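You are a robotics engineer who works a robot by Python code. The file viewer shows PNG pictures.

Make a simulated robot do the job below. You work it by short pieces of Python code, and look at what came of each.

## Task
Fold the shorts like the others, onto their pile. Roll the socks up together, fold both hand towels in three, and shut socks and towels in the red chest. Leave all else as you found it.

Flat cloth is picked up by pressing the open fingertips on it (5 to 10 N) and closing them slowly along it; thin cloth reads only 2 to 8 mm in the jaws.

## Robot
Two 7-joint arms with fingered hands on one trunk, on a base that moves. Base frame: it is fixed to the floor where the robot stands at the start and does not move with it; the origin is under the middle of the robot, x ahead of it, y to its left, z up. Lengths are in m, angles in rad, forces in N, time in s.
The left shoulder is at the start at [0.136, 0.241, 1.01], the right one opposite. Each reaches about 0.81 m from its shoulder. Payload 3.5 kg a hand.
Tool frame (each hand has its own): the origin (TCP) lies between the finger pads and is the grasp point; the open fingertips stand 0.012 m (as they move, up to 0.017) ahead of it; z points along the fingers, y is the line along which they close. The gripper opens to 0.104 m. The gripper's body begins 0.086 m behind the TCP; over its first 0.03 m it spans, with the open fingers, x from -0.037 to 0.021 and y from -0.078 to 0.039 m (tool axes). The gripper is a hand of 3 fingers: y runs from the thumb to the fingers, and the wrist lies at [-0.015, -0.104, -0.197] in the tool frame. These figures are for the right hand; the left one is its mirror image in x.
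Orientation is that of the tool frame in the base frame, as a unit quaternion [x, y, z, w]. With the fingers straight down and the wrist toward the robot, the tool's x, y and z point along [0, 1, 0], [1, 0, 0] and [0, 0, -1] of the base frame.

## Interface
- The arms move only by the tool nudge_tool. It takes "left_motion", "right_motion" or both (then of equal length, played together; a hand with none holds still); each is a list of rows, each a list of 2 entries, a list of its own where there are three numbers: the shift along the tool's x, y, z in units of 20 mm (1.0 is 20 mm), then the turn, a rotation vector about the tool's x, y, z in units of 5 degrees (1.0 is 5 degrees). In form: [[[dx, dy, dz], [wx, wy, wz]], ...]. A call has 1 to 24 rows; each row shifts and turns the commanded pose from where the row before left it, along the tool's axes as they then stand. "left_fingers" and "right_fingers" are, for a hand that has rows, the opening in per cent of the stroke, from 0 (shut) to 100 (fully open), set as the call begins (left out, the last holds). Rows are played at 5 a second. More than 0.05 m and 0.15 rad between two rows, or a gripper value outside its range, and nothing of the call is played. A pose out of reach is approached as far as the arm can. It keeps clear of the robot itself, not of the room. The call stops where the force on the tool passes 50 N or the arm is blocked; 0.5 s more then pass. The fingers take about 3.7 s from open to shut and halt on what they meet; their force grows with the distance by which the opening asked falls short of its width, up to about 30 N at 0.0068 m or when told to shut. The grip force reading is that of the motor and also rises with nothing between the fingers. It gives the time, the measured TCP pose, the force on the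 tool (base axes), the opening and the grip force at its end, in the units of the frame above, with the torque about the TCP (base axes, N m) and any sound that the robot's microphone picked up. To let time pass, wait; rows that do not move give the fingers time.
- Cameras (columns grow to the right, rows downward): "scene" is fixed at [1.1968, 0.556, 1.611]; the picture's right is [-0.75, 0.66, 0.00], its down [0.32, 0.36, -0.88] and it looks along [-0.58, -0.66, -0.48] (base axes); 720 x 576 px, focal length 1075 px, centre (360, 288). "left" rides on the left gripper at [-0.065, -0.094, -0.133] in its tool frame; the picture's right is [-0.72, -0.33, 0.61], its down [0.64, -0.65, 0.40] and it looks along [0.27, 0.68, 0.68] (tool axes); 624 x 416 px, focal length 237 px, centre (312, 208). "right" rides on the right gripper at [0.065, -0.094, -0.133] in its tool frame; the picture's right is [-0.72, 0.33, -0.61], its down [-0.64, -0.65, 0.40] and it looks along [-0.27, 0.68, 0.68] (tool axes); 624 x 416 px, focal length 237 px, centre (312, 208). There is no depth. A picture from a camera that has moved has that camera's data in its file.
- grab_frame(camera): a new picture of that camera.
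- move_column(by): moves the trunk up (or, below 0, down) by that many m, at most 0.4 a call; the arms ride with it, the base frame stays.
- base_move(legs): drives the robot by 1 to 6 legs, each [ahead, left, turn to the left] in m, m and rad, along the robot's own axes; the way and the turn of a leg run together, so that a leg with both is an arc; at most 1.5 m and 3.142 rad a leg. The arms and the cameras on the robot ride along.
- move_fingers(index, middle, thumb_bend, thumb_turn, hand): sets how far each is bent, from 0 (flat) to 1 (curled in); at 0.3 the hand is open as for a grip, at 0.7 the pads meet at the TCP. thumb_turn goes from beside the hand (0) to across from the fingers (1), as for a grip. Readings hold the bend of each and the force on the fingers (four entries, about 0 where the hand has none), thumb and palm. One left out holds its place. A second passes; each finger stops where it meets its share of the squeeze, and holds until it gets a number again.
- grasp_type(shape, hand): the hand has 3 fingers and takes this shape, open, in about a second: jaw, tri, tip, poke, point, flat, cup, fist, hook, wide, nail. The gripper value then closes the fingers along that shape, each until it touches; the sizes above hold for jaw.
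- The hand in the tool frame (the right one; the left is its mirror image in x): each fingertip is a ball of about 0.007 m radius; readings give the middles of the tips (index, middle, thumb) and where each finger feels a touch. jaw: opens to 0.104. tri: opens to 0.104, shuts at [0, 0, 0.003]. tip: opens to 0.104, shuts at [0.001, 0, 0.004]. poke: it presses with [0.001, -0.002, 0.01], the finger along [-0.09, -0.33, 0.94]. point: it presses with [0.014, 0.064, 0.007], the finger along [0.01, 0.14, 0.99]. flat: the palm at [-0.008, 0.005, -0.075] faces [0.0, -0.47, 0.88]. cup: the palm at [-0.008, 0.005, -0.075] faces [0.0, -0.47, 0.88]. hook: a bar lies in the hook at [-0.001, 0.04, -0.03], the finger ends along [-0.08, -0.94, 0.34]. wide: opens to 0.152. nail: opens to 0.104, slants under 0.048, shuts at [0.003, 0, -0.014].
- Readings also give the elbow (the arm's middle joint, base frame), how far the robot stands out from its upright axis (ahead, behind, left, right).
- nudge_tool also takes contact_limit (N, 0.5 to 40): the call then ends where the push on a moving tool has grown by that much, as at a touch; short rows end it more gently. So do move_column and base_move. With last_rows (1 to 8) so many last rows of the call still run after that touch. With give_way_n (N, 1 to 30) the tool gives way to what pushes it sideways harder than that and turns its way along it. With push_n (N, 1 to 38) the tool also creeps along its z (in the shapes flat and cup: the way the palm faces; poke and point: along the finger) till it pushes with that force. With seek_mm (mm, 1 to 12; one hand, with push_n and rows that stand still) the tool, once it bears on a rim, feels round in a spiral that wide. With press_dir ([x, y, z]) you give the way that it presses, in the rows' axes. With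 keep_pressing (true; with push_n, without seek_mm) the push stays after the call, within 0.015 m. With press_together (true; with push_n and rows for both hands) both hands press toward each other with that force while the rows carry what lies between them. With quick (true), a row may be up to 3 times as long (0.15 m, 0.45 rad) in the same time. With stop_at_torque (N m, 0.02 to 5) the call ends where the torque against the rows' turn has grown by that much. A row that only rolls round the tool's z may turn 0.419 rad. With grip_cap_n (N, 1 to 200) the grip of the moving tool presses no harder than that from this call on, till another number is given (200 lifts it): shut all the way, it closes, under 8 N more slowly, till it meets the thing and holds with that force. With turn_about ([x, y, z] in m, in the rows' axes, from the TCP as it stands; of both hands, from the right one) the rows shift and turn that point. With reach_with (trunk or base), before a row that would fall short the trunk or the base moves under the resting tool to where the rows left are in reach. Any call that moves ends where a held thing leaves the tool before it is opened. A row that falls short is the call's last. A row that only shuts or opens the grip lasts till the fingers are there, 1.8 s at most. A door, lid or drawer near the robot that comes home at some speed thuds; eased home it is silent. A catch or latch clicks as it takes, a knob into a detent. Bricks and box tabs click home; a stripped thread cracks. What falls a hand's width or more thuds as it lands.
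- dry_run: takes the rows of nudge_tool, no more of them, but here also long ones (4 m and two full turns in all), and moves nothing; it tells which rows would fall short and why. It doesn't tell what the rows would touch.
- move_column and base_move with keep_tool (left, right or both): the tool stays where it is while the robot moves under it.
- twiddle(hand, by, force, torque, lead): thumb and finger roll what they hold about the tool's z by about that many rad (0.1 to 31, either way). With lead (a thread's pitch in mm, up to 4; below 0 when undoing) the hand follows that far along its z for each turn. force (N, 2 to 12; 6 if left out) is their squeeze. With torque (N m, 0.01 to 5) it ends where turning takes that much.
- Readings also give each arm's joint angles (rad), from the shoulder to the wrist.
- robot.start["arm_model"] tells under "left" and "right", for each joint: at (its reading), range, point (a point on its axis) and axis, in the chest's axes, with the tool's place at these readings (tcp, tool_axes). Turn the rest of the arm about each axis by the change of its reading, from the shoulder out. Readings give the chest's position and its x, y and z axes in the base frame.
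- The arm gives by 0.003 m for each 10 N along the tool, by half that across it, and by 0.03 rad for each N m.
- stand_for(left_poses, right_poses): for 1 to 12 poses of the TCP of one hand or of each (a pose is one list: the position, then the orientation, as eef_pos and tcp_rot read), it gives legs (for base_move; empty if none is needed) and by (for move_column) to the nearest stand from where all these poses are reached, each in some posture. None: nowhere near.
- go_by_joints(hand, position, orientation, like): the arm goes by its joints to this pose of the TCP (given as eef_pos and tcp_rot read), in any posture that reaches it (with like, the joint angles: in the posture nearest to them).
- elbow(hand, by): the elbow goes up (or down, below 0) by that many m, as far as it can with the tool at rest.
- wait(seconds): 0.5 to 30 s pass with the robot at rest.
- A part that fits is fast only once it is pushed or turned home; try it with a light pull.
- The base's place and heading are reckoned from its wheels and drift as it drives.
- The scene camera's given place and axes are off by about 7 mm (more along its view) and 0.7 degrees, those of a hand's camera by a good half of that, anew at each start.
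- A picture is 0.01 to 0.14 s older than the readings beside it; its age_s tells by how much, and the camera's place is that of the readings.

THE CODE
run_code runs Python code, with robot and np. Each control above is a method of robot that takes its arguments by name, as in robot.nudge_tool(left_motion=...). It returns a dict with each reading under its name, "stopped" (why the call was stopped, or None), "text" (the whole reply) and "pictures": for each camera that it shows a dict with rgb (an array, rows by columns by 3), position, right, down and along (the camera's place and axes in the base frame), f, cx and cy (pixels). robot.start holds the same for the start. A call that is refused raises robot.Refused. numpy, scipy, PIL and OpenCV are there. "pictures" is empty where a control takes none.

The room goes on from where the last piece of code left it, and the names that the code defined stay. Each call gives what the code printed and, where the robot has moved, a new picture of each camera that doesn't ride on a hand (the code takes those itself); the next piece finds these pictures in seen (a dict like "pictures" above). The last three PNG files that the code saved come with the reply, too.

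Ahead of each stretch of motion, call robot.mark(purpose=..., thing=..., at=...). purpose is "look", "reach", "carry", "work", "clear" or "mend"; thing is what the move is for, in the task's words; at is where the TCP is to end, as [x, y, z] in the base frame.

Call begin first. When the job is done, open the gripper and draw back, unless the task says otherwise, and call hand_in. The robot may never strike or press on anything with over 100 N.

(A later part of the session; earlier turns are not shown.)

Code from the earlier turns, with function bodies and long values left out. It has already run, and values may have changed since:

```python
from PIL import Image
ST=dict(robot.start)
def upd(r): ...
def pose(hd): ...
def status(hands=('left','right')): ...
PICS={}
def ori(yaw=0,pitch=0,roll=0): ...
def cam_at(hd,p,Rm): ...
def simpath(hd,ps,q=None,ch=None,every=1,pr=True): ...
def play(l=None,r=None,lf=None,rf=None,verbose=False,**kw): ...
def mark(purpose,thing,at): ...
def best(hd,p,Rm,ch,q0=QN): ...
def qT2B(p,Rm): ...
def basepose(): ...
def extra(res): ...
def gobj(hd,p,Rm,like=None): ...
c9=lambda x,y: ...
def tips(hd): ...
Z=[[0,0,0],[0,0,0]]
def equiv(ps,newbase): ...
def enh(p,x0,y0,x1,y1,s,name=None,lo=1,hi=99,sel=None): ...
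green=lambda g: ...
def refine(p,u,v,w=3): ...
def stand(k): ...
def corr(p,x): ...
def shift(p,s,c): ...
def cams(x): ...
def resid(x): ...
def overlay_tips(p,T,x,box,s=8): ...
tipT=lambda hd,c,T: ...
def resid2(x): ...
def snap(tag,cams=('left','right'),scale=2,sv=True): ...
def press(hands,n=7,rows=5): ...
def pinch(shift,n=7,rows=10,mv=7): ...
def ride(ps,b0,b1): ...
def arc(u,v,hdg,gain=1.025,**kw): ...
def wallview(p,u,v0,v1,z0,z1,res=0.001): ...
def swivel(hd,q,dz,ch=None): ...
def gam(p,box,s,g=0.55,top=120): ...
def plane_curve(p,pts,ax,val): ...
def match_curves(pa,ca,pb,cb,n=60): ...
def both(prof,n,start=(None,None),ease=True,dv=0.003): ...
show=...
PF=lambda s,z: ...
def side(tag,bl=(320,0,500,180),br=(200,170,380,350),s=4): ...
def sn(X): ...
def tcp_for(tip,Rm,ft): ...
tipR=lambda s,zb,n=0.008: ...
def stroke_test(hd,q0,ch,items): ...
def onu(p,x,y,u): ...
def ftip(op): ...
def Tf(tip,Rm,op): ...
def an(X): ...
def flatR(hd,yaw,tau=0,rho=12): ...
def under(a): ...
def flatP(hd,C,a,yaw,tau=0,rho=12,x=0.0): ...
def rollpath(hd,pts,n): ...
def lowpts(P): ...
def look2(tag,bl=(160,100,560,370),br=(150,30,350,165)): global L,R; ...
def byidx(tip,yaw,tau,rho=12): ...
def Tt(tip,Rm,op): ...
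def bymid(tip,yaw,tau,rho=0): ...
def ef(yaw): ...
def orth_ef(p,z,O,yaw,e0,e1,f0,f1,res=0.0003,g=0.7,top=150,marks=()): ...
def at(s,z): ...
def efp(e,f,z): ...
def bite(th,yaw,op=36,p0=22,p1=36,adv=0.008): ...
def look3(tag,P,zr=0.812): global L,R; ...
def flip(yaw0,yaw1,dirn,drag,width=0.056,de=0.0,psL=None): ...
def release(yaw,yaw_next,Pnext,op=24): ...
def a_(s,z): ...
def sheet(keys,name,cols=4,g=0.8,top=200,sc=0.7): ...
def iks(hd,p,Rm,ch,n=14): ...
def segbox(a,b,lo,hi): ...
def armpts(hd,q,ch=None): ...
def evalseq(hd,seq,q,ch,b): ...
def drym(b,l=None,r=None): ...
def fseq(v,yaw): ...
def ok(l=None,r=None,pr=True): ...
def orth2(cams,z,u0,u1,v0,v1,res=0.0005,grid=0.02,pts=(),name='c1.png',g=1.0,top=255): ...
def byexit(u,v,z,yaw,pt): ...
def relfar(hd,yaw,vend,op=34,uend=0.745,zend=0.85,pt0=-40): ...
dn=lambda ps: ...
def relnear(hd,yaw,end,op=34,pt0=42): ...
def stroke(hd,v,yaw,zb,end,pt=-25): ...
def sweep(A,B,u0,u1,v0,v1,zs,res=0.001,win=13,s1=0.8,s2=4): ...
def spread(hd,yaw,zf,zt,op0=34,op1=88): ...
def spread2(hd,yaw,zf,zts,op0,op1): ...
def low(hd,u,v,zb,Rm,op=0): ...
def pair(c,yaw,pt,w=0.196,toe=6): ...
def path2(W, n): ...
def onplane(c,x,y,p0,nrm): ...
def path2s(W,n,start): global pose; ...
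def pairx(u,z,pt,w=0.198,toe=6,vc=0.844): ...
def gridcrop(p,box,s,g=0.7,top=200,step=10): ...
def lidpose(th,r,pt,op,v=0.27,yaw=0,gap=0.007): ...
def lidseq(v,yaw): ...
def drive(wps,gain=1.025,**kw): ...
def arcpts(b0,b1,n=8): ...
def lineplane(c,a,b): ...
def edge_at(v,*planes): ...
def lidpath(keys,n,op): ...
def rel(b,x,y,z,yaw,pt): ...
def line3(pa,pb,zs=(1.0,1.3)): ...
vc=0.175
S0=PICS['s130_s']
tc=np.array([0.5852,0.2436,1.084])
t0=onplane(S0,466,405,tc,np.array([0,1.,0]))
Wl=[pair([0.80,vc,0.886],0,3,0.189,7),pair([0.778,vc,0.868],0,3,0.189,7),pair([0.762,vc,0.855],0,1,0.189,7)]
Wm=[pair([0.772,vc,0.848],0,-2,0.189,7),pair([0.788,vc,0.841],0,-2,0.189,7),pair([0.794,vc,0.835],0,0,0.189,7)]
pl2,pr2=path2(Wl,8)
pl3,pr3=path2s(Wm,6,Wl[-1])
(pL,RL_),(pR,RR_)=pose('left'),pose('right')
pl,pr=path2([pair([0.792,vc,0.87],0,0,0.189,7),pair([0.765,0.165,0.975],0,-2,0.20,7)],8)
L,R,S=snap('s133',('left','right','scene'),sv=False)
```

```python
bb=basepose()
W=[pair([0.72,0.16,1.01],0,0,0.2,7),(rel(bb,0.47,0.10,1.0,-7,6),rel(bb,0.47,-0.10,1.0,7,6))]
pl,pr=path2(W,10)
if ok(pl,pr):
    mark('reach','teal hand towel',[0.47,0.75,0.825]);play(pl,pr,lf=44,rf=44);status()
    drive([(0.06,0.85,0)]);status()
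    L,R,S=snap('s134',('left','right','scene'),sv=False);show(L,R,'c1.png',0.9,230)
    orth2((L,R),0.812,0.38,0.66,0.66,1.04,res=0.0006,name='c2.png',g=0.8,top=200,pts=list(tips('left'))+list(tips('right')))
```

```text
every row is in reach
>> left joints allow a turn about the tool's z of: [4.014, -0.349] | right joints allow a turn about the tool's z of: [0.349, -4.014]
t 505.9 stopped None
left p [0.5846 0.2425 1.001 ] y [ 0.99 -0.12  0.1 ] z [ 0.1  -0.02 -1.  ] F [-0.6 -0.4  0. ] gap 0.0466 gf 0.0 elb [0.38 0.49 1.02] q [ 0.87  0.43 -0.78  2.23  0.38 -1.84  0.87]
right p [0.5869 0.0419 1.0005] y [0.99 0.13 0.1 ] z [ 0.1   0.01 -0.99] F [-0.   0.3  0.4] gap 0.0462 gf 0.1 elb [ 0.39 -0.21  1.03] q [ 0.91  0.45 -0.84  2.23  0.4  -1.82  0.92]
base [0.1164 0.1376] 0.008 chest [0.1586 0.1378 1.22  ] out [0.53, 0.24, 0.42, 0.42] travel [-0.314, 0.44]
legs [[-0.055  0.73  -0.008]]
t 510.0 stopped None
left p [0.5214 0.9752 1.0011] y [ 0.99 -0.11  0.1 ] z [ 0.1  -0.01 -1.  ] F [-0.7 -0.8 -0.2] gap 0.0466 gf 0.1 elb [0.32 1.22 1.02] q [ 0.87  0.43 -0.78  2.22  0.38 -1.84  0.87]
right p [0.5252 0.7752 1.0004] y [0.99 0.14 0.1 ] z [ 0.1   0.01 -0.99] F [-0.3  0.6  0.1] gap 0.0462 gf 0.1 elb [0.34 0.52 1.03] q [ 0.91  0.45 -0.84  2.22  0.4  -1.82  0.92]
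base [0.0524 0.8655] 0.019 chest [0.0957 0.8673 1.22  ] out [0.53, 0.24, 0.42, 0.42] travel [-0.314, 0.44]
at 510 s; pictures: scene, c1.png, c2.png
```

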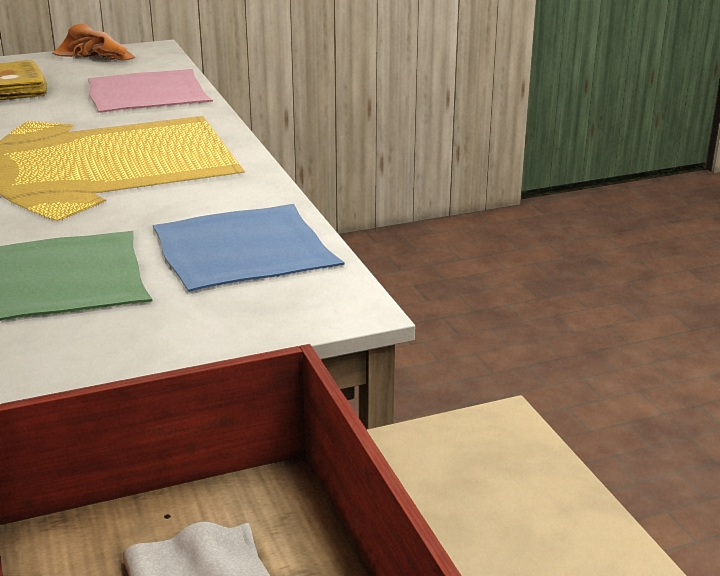

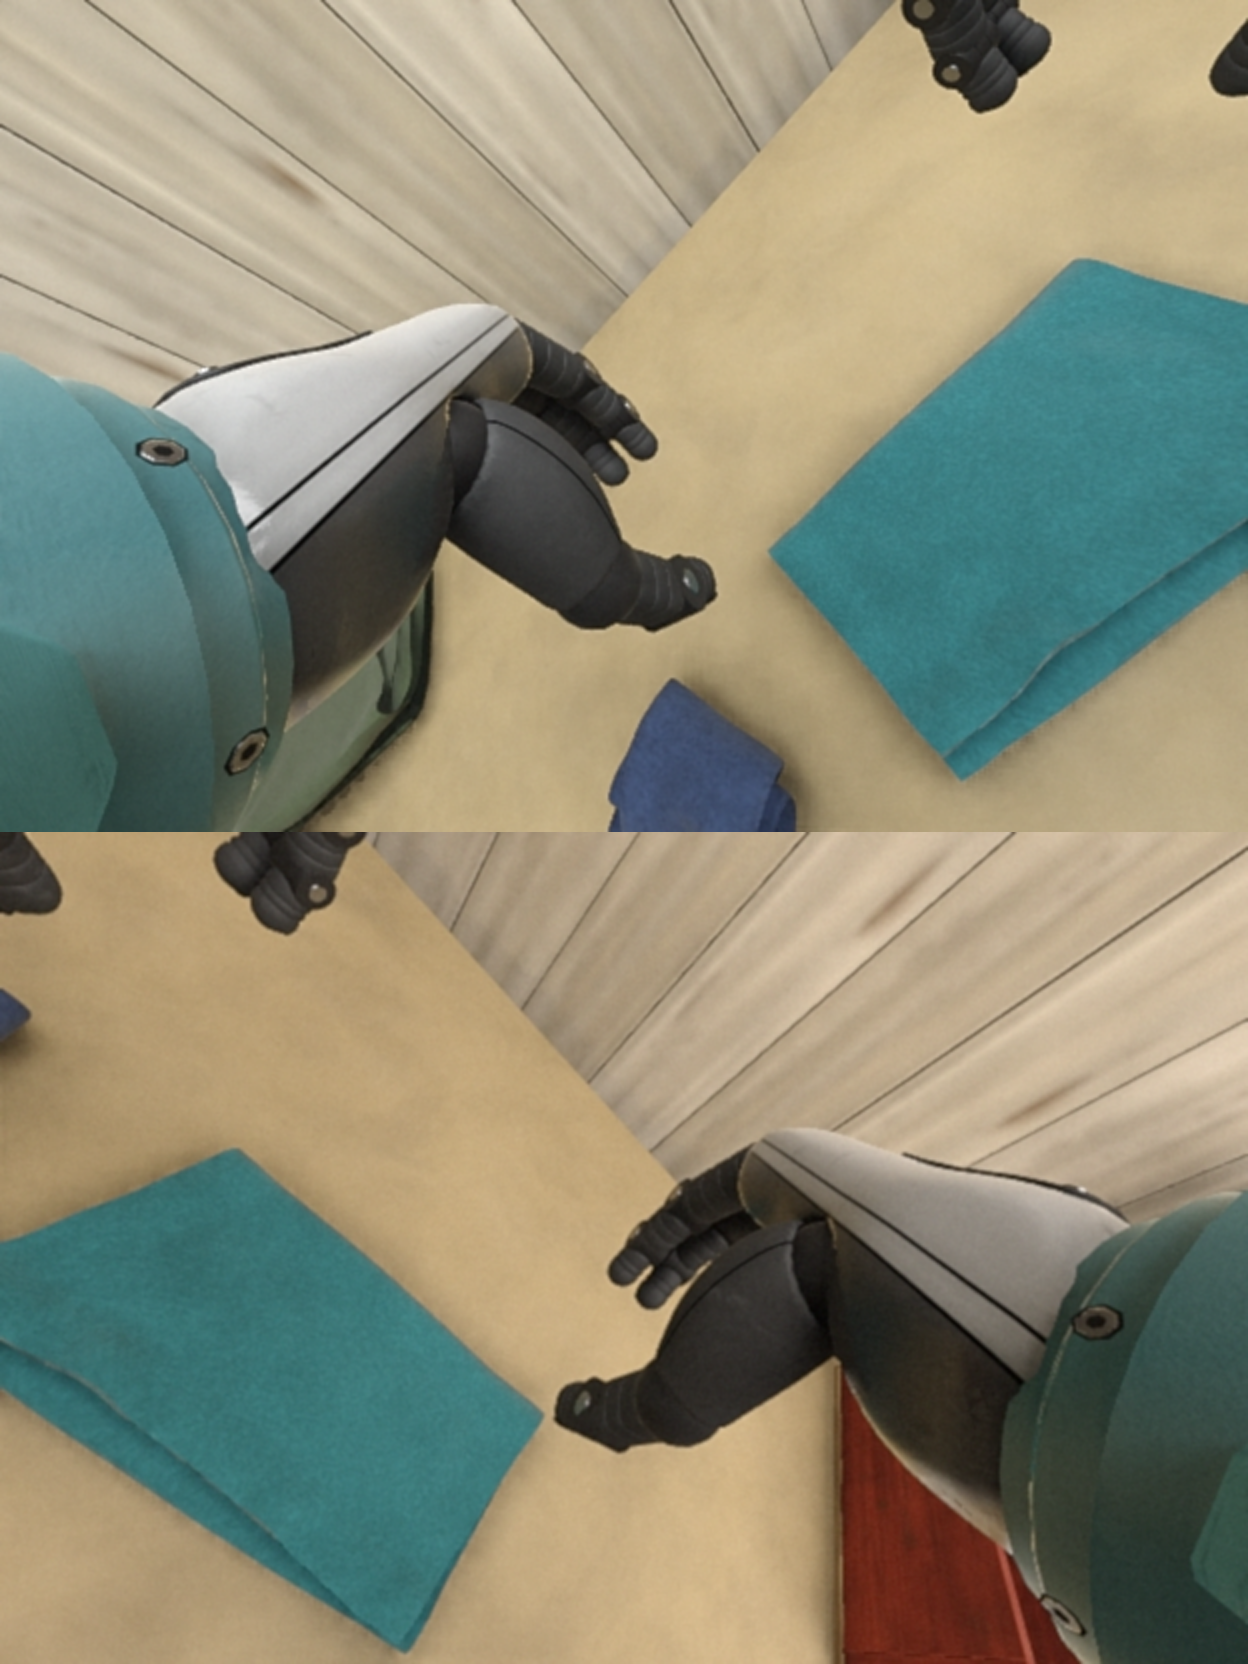

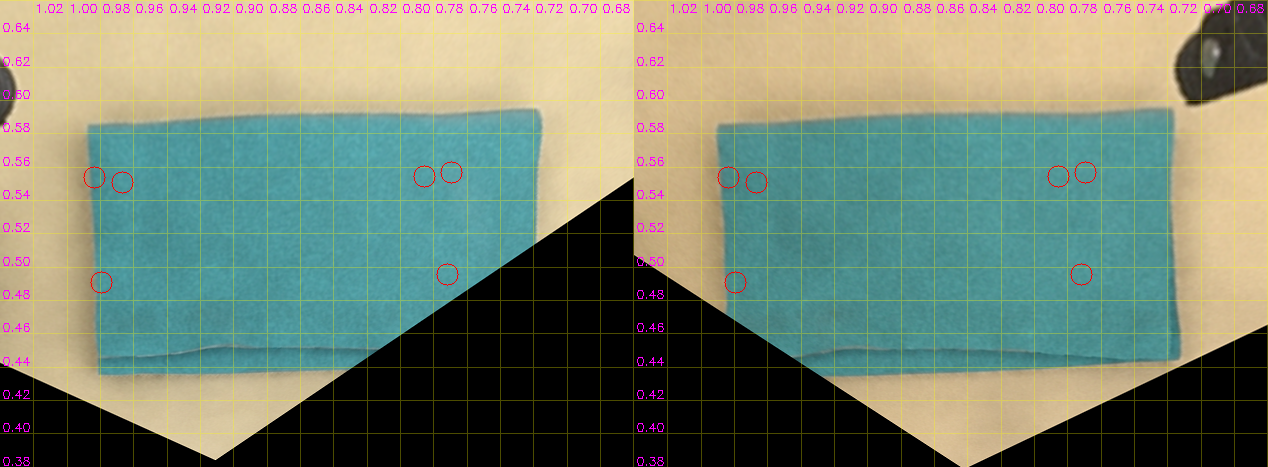

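```python
import inspect
status(['left','right'])
```

```text
t 510.0 stopped None
left p [0.5214 0.9752 1.0011] y [ 0.99 -0.11  0.1 ] z [ 0.1  -0.01 -1.  ] F [-0.7 -0.8 -0.2] gap 0.0466 gf 0.1 elb [0.32 1.22 1.02] q [ 0.87  0.43 -0.78  2.22  0.38 -1.84  0.87]
right p [0.5252 0.7752 1.0004] y [0.99 0.14 0.1 ] z [ 0.1   0.01 -0.99] F [-0.3  0.6  0.1] gap 0.0462 gf 0.1 elb [0.34 0.52 1.03] q [ 0.91  0.45 -0.84  2.22  0.4  -1.82  0.92]
base [0.0524 0.8655] 0.019 chest [0.0957 0.8673 1.22  ] out [0.53, 0.24, 0.42, 0.42] travel [-0.314, 0.44]
at 510 s; pictures: none, as the robot has not moved
```

```python
L,R=snap('s135',sv=False)
show(L,R,'c1.png',0.8,200)
orth2([L,R],0.808,0.36,0.68,0.66,1.04,res=0.0005,name='c2.png',g=0.8,top=200)
S,=snap('s135',('scene',),sv=False);Image.fromarray(S['rgb']).resize((1440,1152)).save('c3.png')
```

```text
at 510 s; pictures: c1.png, c2.png, c3.png
```

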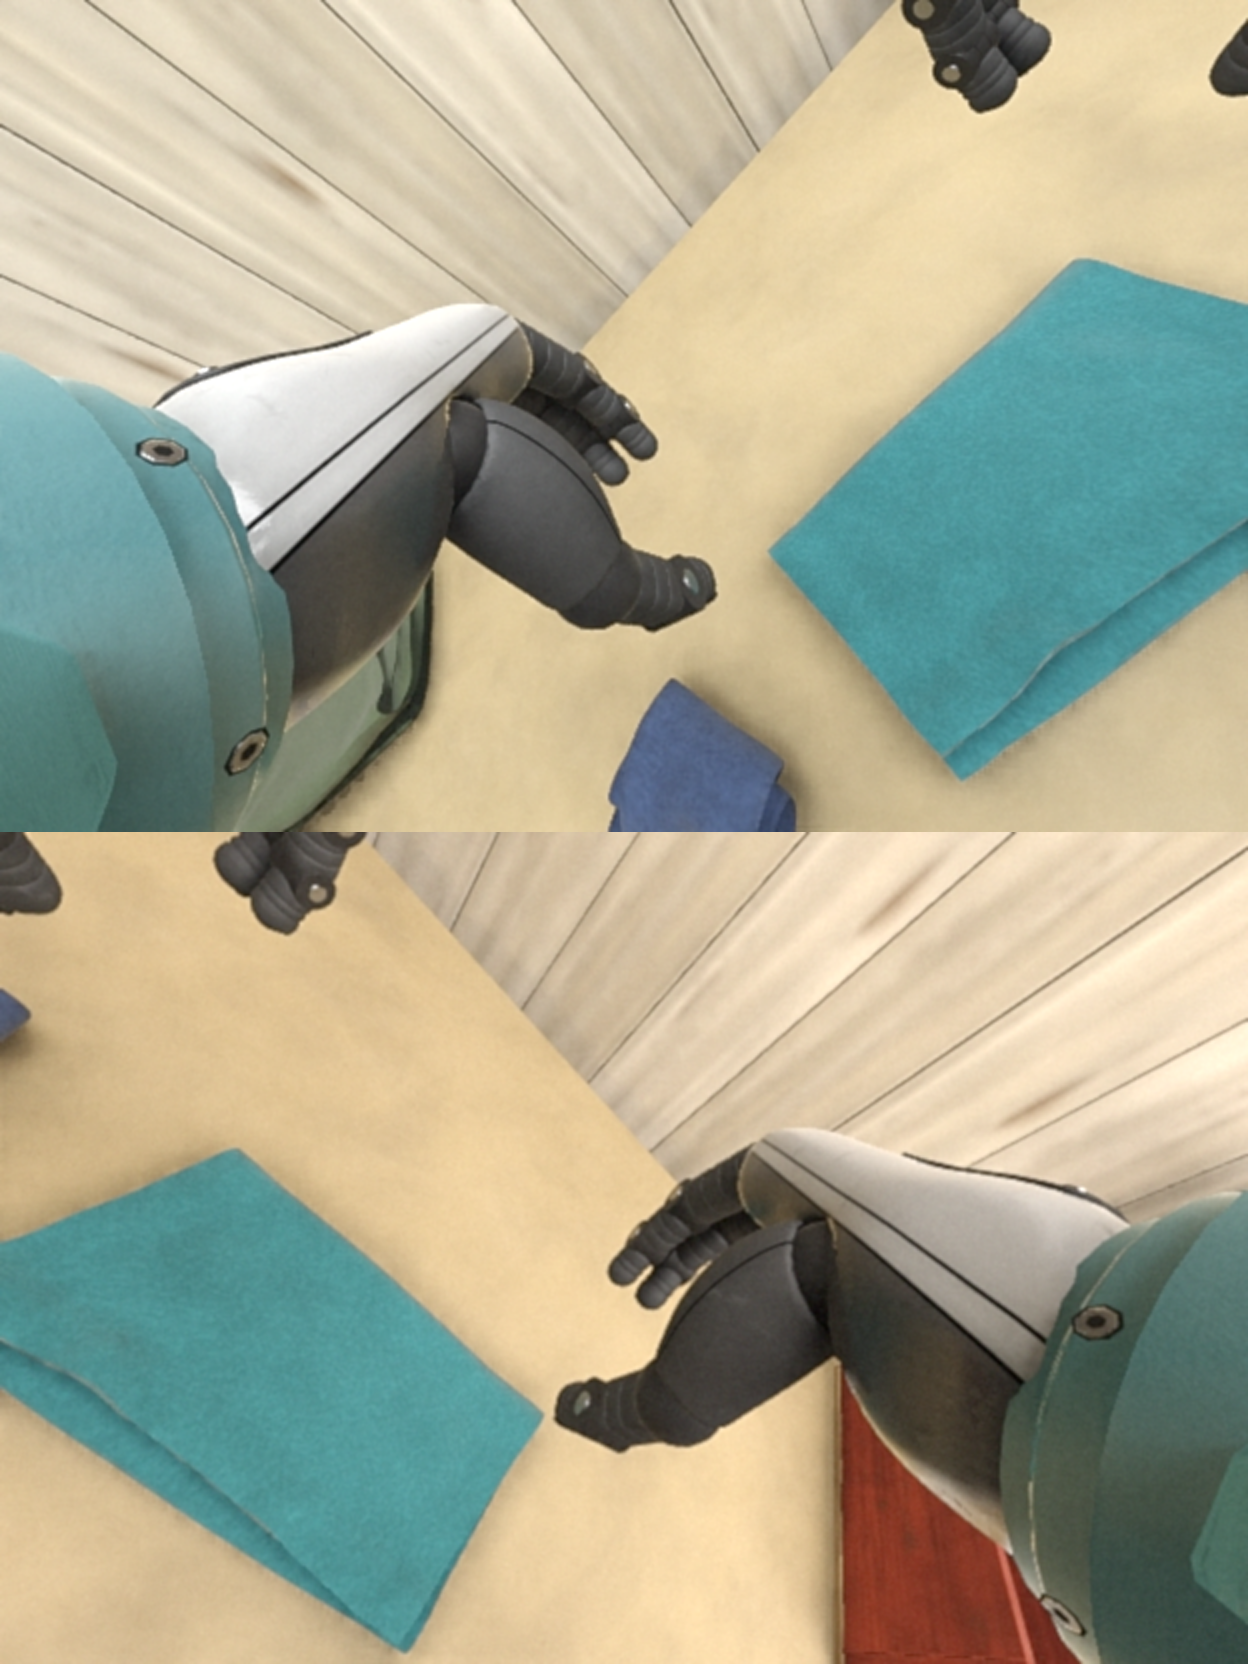

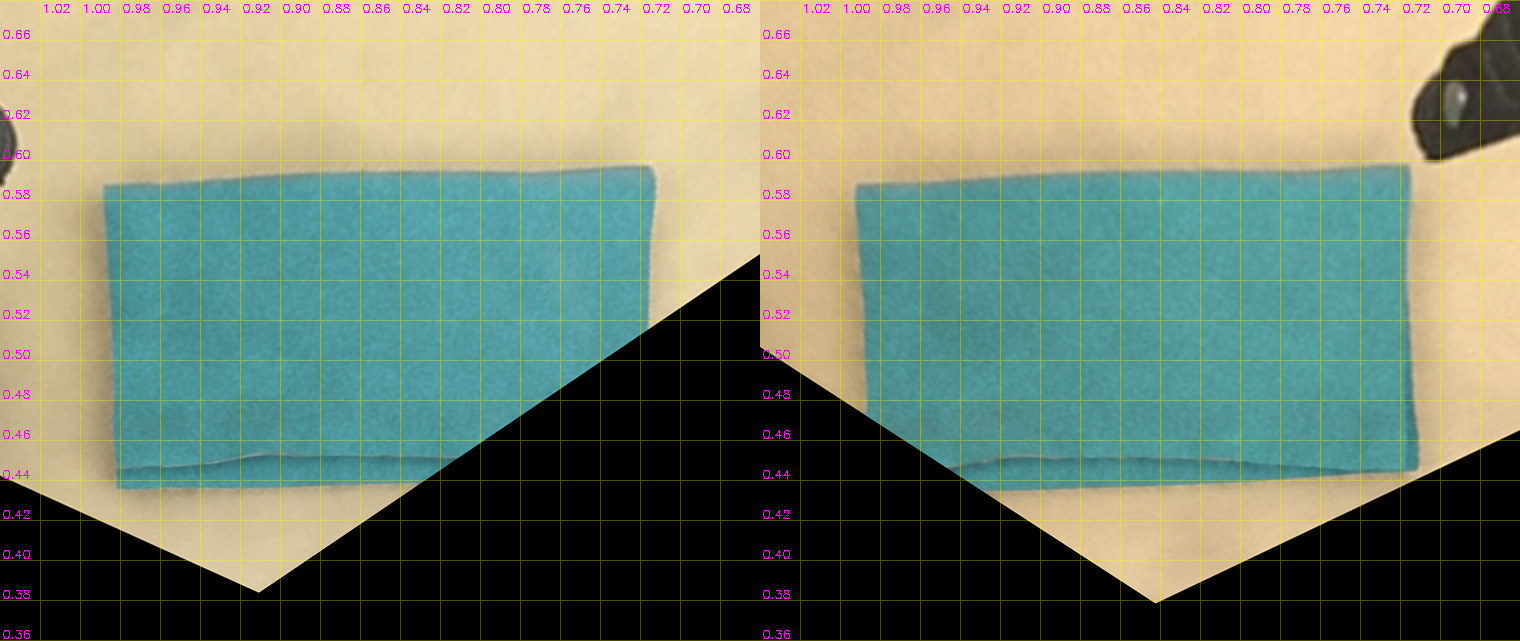

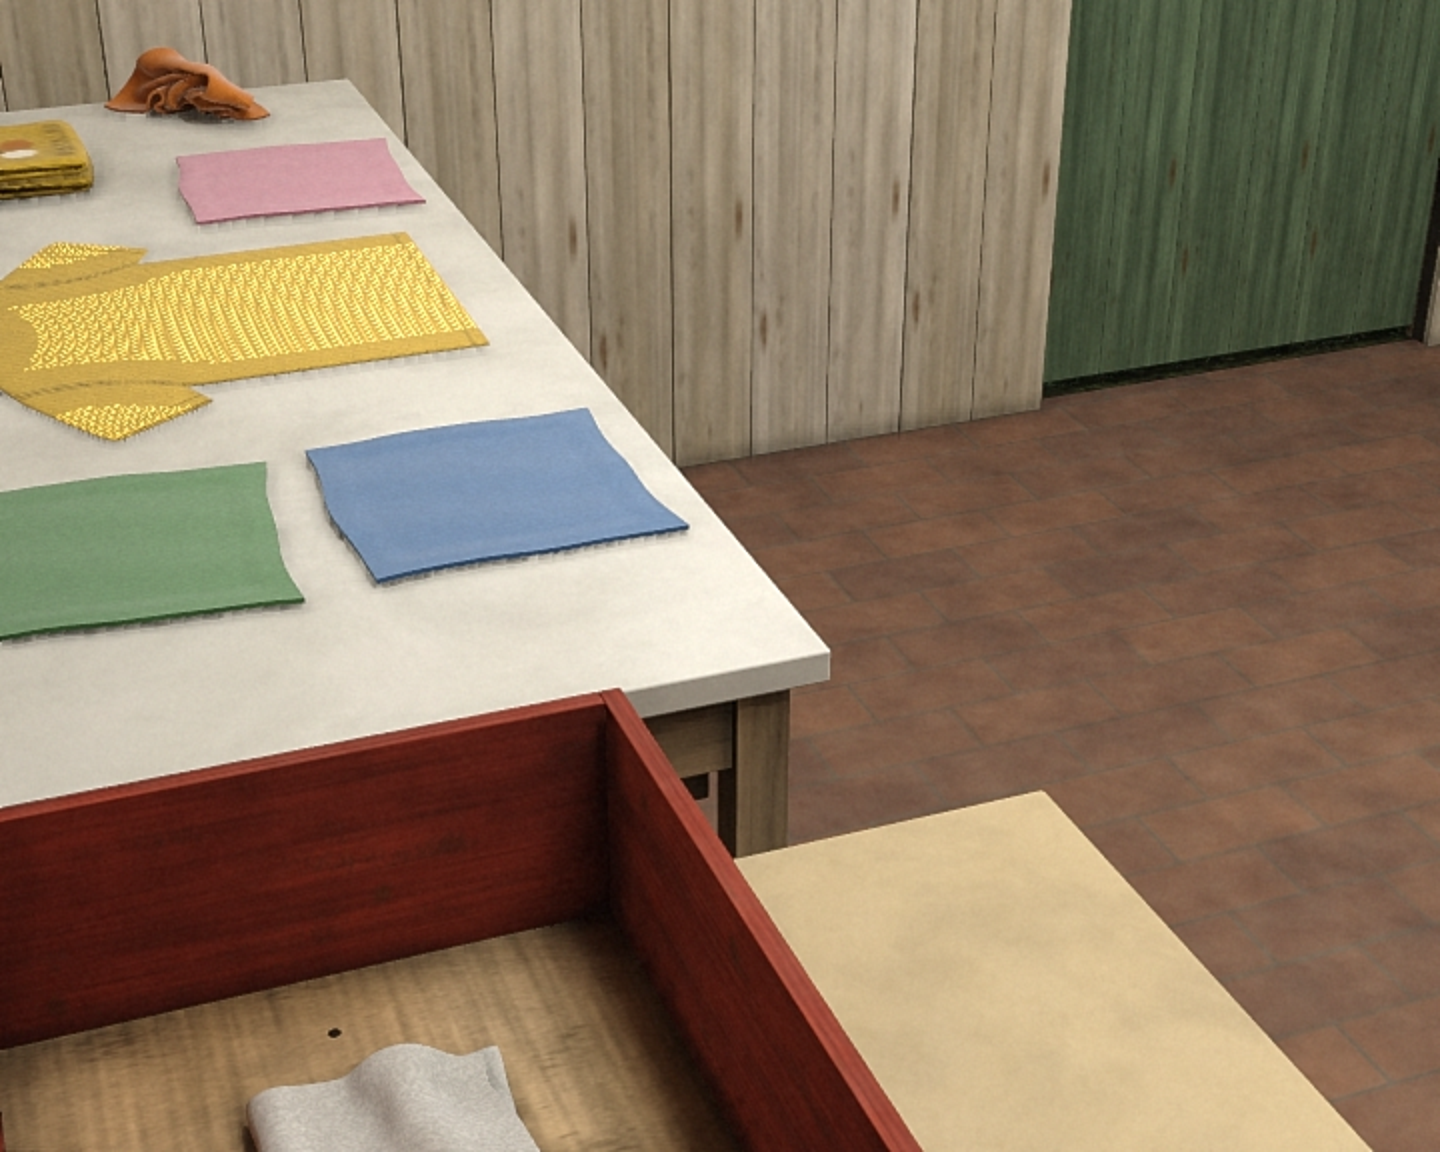

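```python
show(PICS['s133_l'],PICS['s133_r'],'c1.png',0.8,200)
orth2([PICS['s133_l'],PICS['s133_r']],0.83,0.64,0.98,-0.06,0.36,res=0.0006,name='c2.png',g=0.9,top=220)
```

```text
at 510 s; pictures: c1.png, c2.png
```

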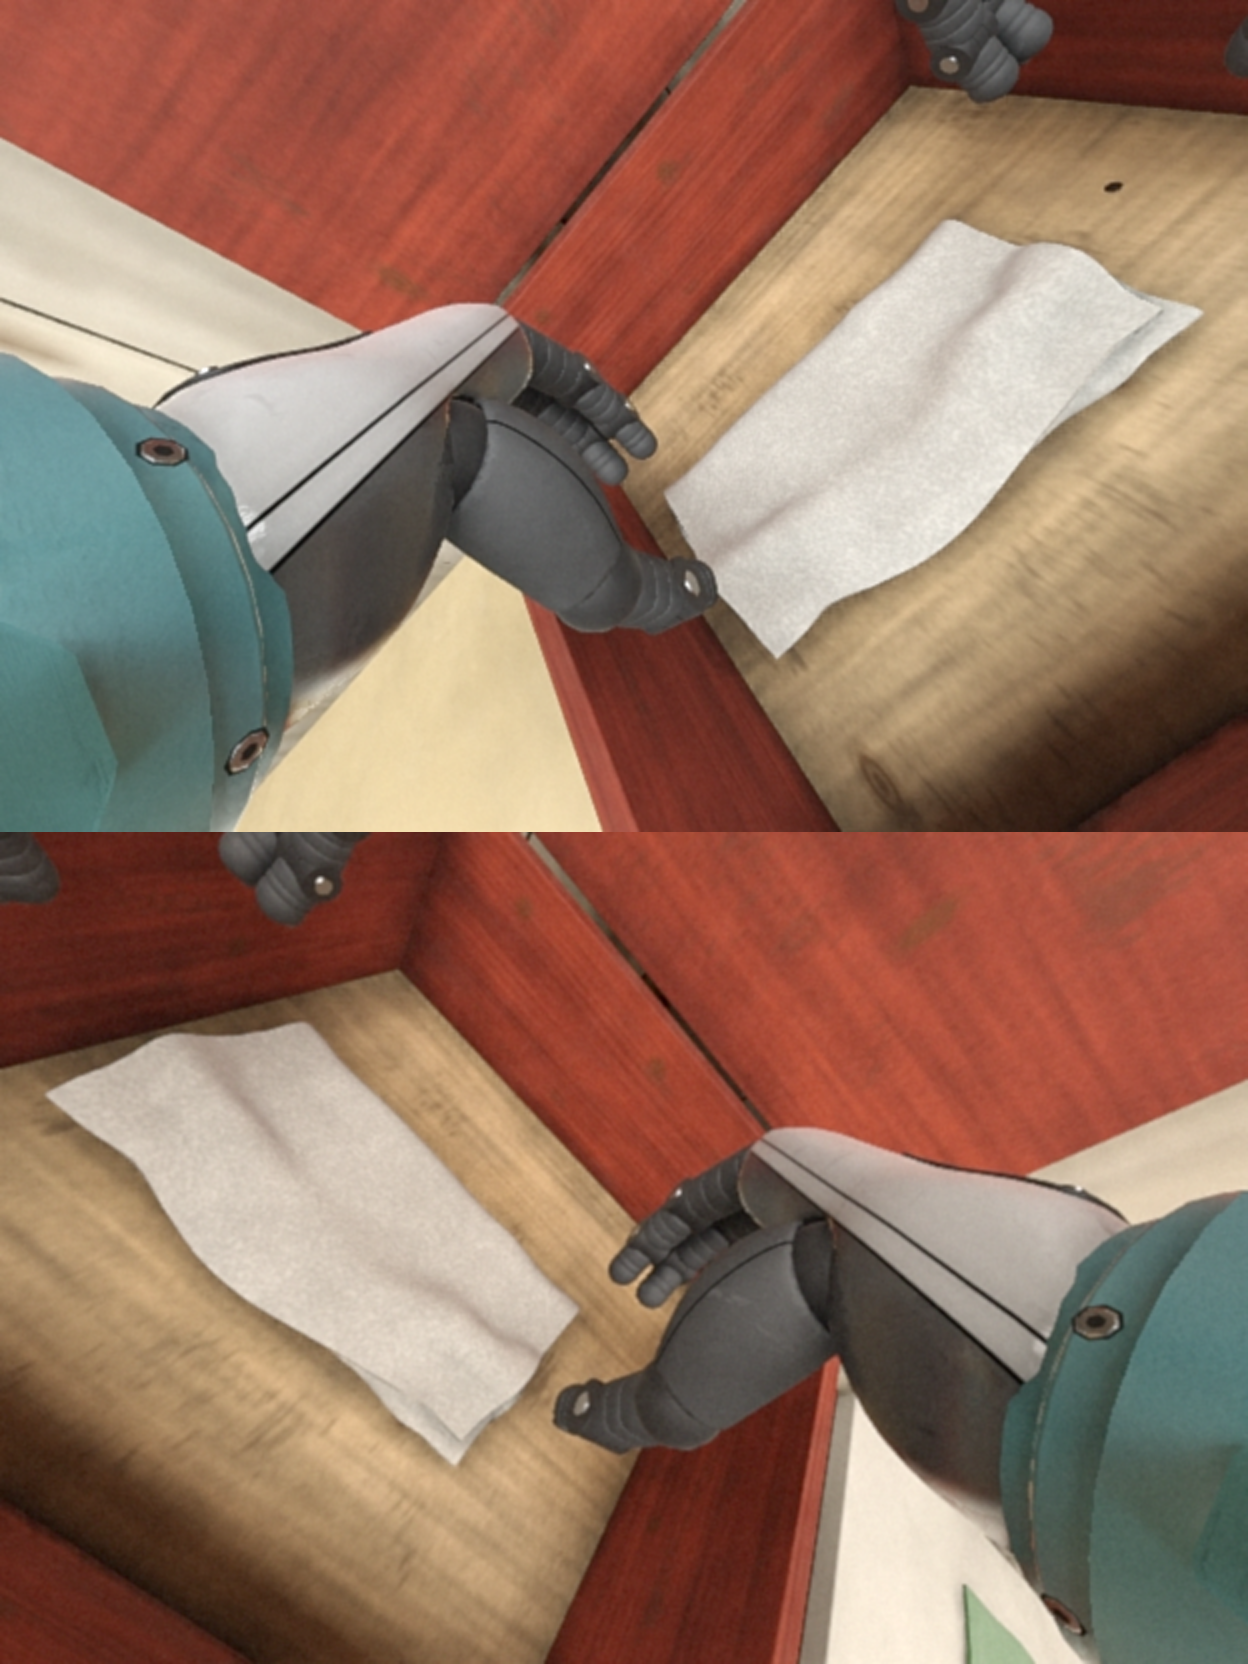

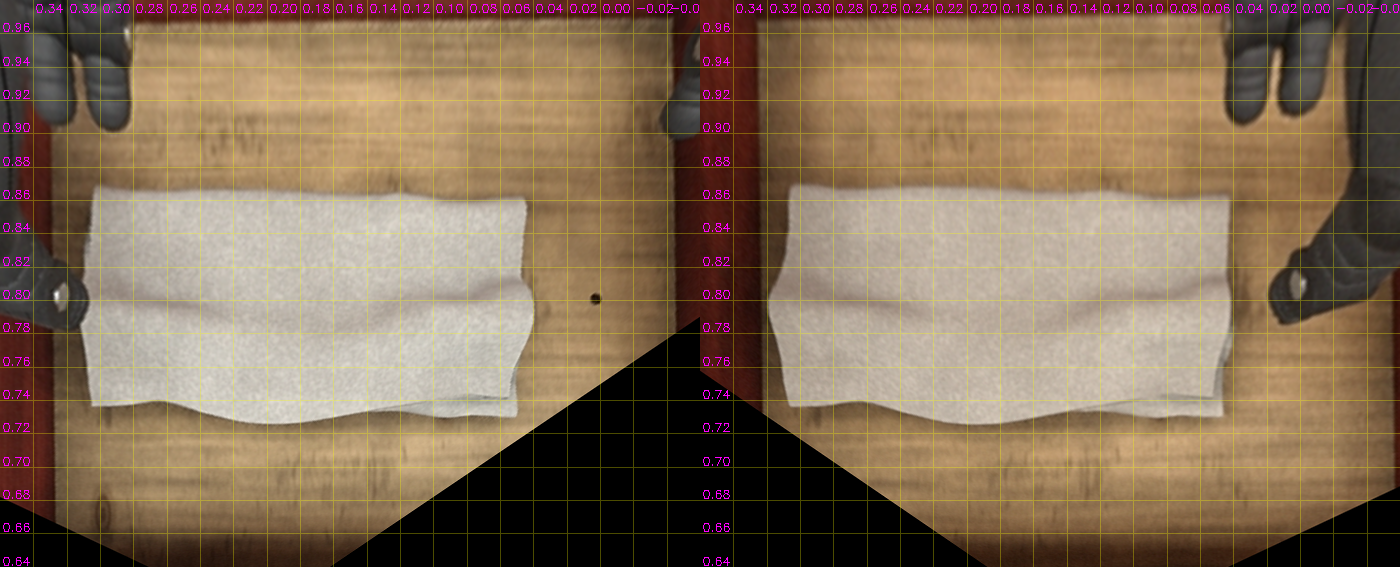

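```python
print(np.round(ST['left_fingertips'],4),np.round(ST['right_fingertips'],4),ftip(44))
op=41
def Tfh(hd,tip,Rm,op):
    f=ftip(op)[0].copy();f[0]=(0.0025 if hd=='left' else -0.0025);return np.asarray(tip)-Rm@f
TY={'left':-5.5,'right':8.5};FT={'left':np.array([0.4805,0.940,0.8168]),'right':np.array([0.4875,0.757,0.8168])}
P={}
for hd in TY:
    Rm=ori(TY[hd],9.5);p=Tfh(hd,FT[hd],Rm,op);P[hd]=(p,Rm)
    print(hd,p,'thumb',p+Rm@ftip(op)[1])
W=[((P['left'][0]+[0,0,0.03],P['left'][1]),(P['right'][0]+[0,0,0.03],P['right'][1])),((P['left'][0]+[0,0,0.004],P['left'][1]),(P['right'][0]+[0,0,0.004],P['right'][1]))]
l,r=path2(W,10)
for hd,ps in(('left',l),('right',r)): print(simpath(hd,ps,pr=False)[1:])
mark('reach','teal hand towel',P['left'][0])
play(l,r,lf=op,rf=op);status()
print(tips('left'),tips('right'))
L,R=snap('s136',sv=False);show(L,R,'c1.png',0.8,200)
```

```text
[[-0.0056  0.0296  0.0038]
 [ 0.0115  0.0305  0.004 ]
 [ 0.0006 -0.0316  0.0031]] [[ 0.006   0.0299  0.0031]
 [-0.0105  0.0297  0.0037]
 [ 0.0004 -0.0307  0.0027]] (array([0.002 , 0.0297, 0.0044]), array([ 0.    , -0.0301,  0.0028]))
left [0.4519 0.9402 0.8165] thumb [0.4244 0.9429 0.809 ]
right [0.459  0.7553 0.8165] thumb [0.4316 0.7512 0.809 ]
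(np.float64(9.654252169328919e-06), np.float64(0.9625276112237352))
(np.float64(1.0431120069707919e-05), np.float64(0.983544485184229))
>> left joints allow a turn about the tool's z of: [5.061, -1.047] | right joints allow a turn about the tool's z of: [1.396, -5.061]
t 512.9 stopped None
left p [0.4522 0.9404 0.821 ] y [ 0.98 -0.09  0.16] z [ 0.16 -0.01 -0.99] F [-1.2  0.   0.4] gap 0.0428 gf 0.1 elb [0.22 1.23 0.96] q [ 0.48  0.48 -1.16  2.12 -0.19 -1.44  1.13]
right p [0.4583 0.7558 0.8208] y [0.98 0.15 0.16] z [ 0.16  0.03 -0.99] F [-0.6  0.1  0.4] gap 0.0435 gf 0.1 elb [0.22 0.46 0.98] q [ 0.45  0.66 -1.09  2.19 -0.12 -1.32  1.12]
base [0.0523 0.8658] 0.019 chest [0.0954 0.8678 1.2206] out [0.46, 0.24, 0.43, 0.48] travel [-0.314, 0.44]
[[0.4799 0.9313 0.8216]
 [0.4813 0.9482 0.822 ]
 [0.4241 0.9428 0.8135]] [[0.4866 0.766  0.8217]
 [0.4891 0.7498 0.8214]
 [0.4304 0.7518 0.8124]]
at 513 s; pictures: scene, c1.png
```

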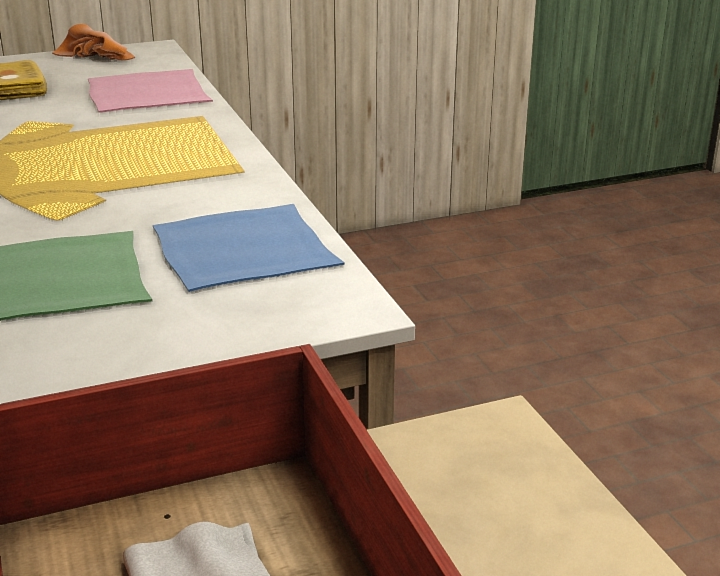

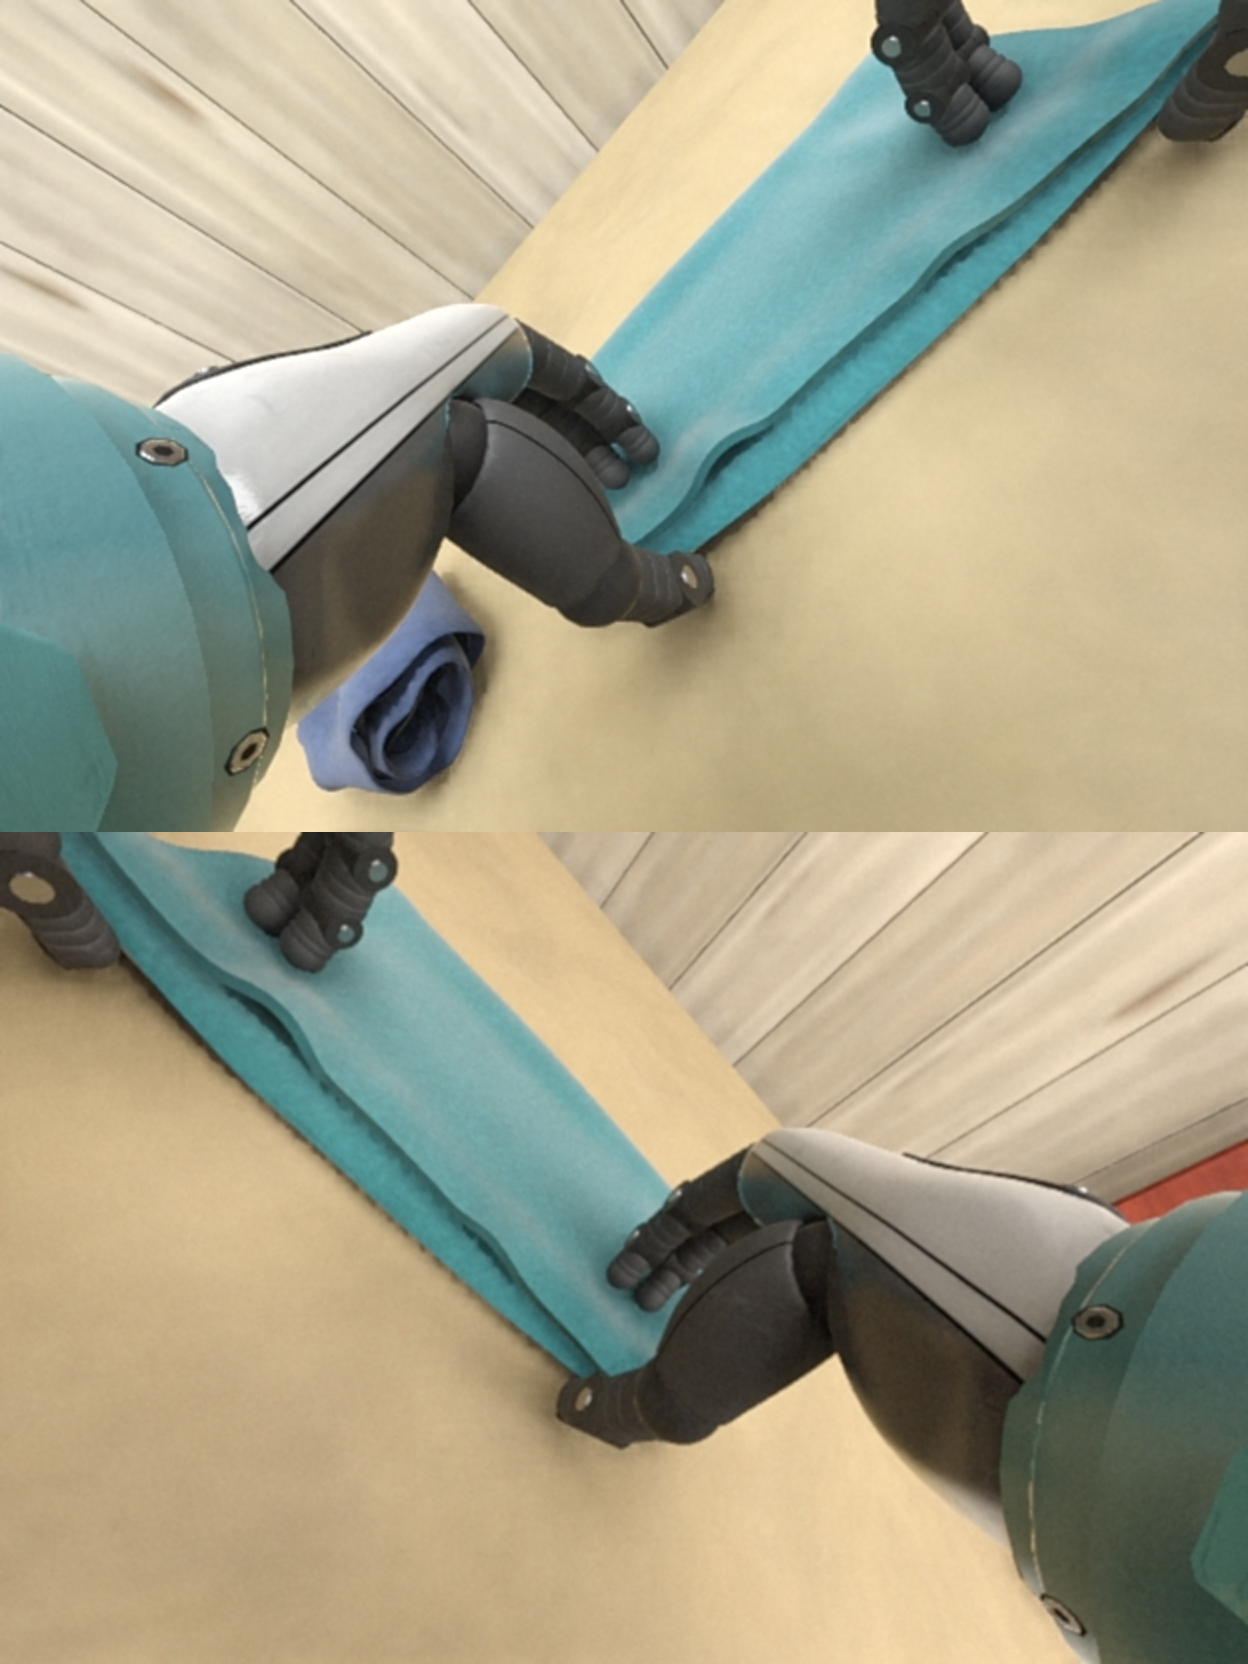

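```python
kw={h_+'_motion':[[[0,0,0.09],[0,0,0]]]*2+[Z]*2 for h_ in('left','right')}
res=upd(robot.nudge_tool(push_n=6,**kw));extra(res);status()
print(tips('left'),tips('right'))
for k in ST:
    if 'finger' in k and 'force' in k or 'touch' in k: print(k,ST[k])
```

```text
>> left joints allow a turn about the tool's z of: [5.061, -1.222] | right joints allow a turn about the tool's z of: [1.396, -5.061]
t 514.1 stopped None
left p [0.4528 0.9393 0.8166] y [ 0.98 -0.09  0.16] z [ 0.16 -0.02 -0.99] F [-2.4 -0.   6.3] gap 0.0432 gf 0.1 elb [0.22 1.23 0.96] q [ 0.48  0.48 -1.16  2.11 -0.2  -1.43  1.13]
right p [0.4591 0.7563 0.8178] y [0.98 0.15 0.16] z [ 0.16  0.03 -0.99] F [-1.7 -1.   5.1] gap 0.0428 gf 0.0 elb [0.22 0.46 0.98] q [ 0.45  0.66 -1.09  2.18 -0.12 -1.31  1.12]
base [0.0524 0.8658] 0.019 chest [0.0947 0.8677 1.2206] out [0.46, 0.24, 0.42, 0.48] travel [-0.314, 0.44]
[[0.4806 0.9302 0.8172]
 [0.4819 0.9472 0.8175]
 [0.4248 0.9417 0.8091]] [[0.4874 0.7665 0.8186]
 [0.4891 0.7504 0.8183]
 [0.4306 0.7509 0.81  ]]
left_finger forces [0.0, 0.0, 0.1, 0.0, 4.1, 0.0]
right_finger forces [0.0, 0.0, 0.0, 0.0, 3.1, 0.0]
left_touch [None, None, [-0.0034, -0.0333, 0.0117]]
right_touch [None, None, [0.0025, -0.0336, 0.0127]]
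at 514 s; pictures: scene
```

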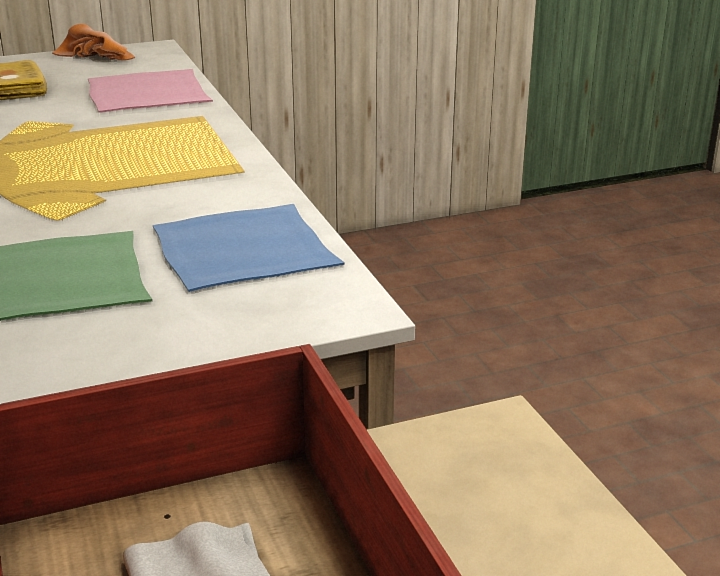

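```python
ps={}
for hd in TY:
    f0=tips(hd)[:2].mean(0);ps[hd]=[]
    for k,(pt,z) in enumerate([(9.3,0.8168),(9.3,0.816),(9.6,0.8155),(11,0.8155),(12.5,0.8155),(14,0.8155),(15,0.8155),(15,0.8155),(15,0.8155),(15,0.8155)],1):
        o=max(3,op-5.4*k);Rm=ori(TY[hd],pt);ps[hd].append((Tfh(hd,[f0[0],f0[1],z-0.0006],Rm,o),Rm))
    print(hd,[round((p+Rm@ftip(max(3,op-5.4*k))[1])[2],4) for k,(p,Rm) in enumerate(ps[hd],1)])
mark('reach','teal hand towel',ps['left'][-1][0])
play(ps['left'],ps['right'],lf=0,rf=0);status();print(tips('left'),tips('right'))
L,R=snap('s137',sv=False);show(L,R,'c1.png',0.8,200)
```

```text
left [np.float64(0.8095), np.float64(0.8096), np.float64(0.8098), np.float64(0.8099), np.float64(0.8103), np.float64(0.8109), np.float64(0.812), np.float64(0.812), np.float64(0.812), np.float64(0.812)]
right [np.float64(0.8095), np.float64(0.8096), np.float64(0.8098), np.float64(0.8099), np.float64(0.8103), np.float64(0.8109), np.float64(0.812), np.float64(0.812), np.float64(0.812), np.float64(0.812)]
>> left joints allow a turn about the tool's z of: [1.571, -1.222] | right joints allow a turn about the tool's z of: [1.571, -1.396]
t 516.6 stopped None
left p [0.4728 0.9363 0.8186] y [ 0.96 -0.09  0.27] z [ 0.26 -0.03 -0.96] F [-1.8 -1.6  6. ] gap 0.0 gf 14.2 elb [0.22 1.23 0.96] q [ 0.47  0.48 -1.17  2.06 -0.31 -1.34  1.17]
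right p [0.4786 0.7602 0.8191] y [0.95 0.14 0.27] z [ 0.26  0.04 -0.96] F [-1.3  1.   7. ] gap 0.0 gf 14.1 elb [0.21 0.47 0.98] q [ 0.43  0.65 -1.09  2.13 -0.25 -1.23  1.16]
base [0.0523 0.8657] 0.017 chest [0.0945 0.8677 1.2206] out [0.46, 0.24, 0.42, 0.47] travel [-0.314, 0.44]
[[0.4779 0.934  0.8155]
 [0.48   0.9466 0.8156]
 [0.459  0.9382 0.8108]] [[0.4844 0.7659 0.8159]
 [0.4878 0.7507 0.8165]
 [0.4664 0.7588 0.8118]]
at 517 s; pictures: scene, c1.png
```

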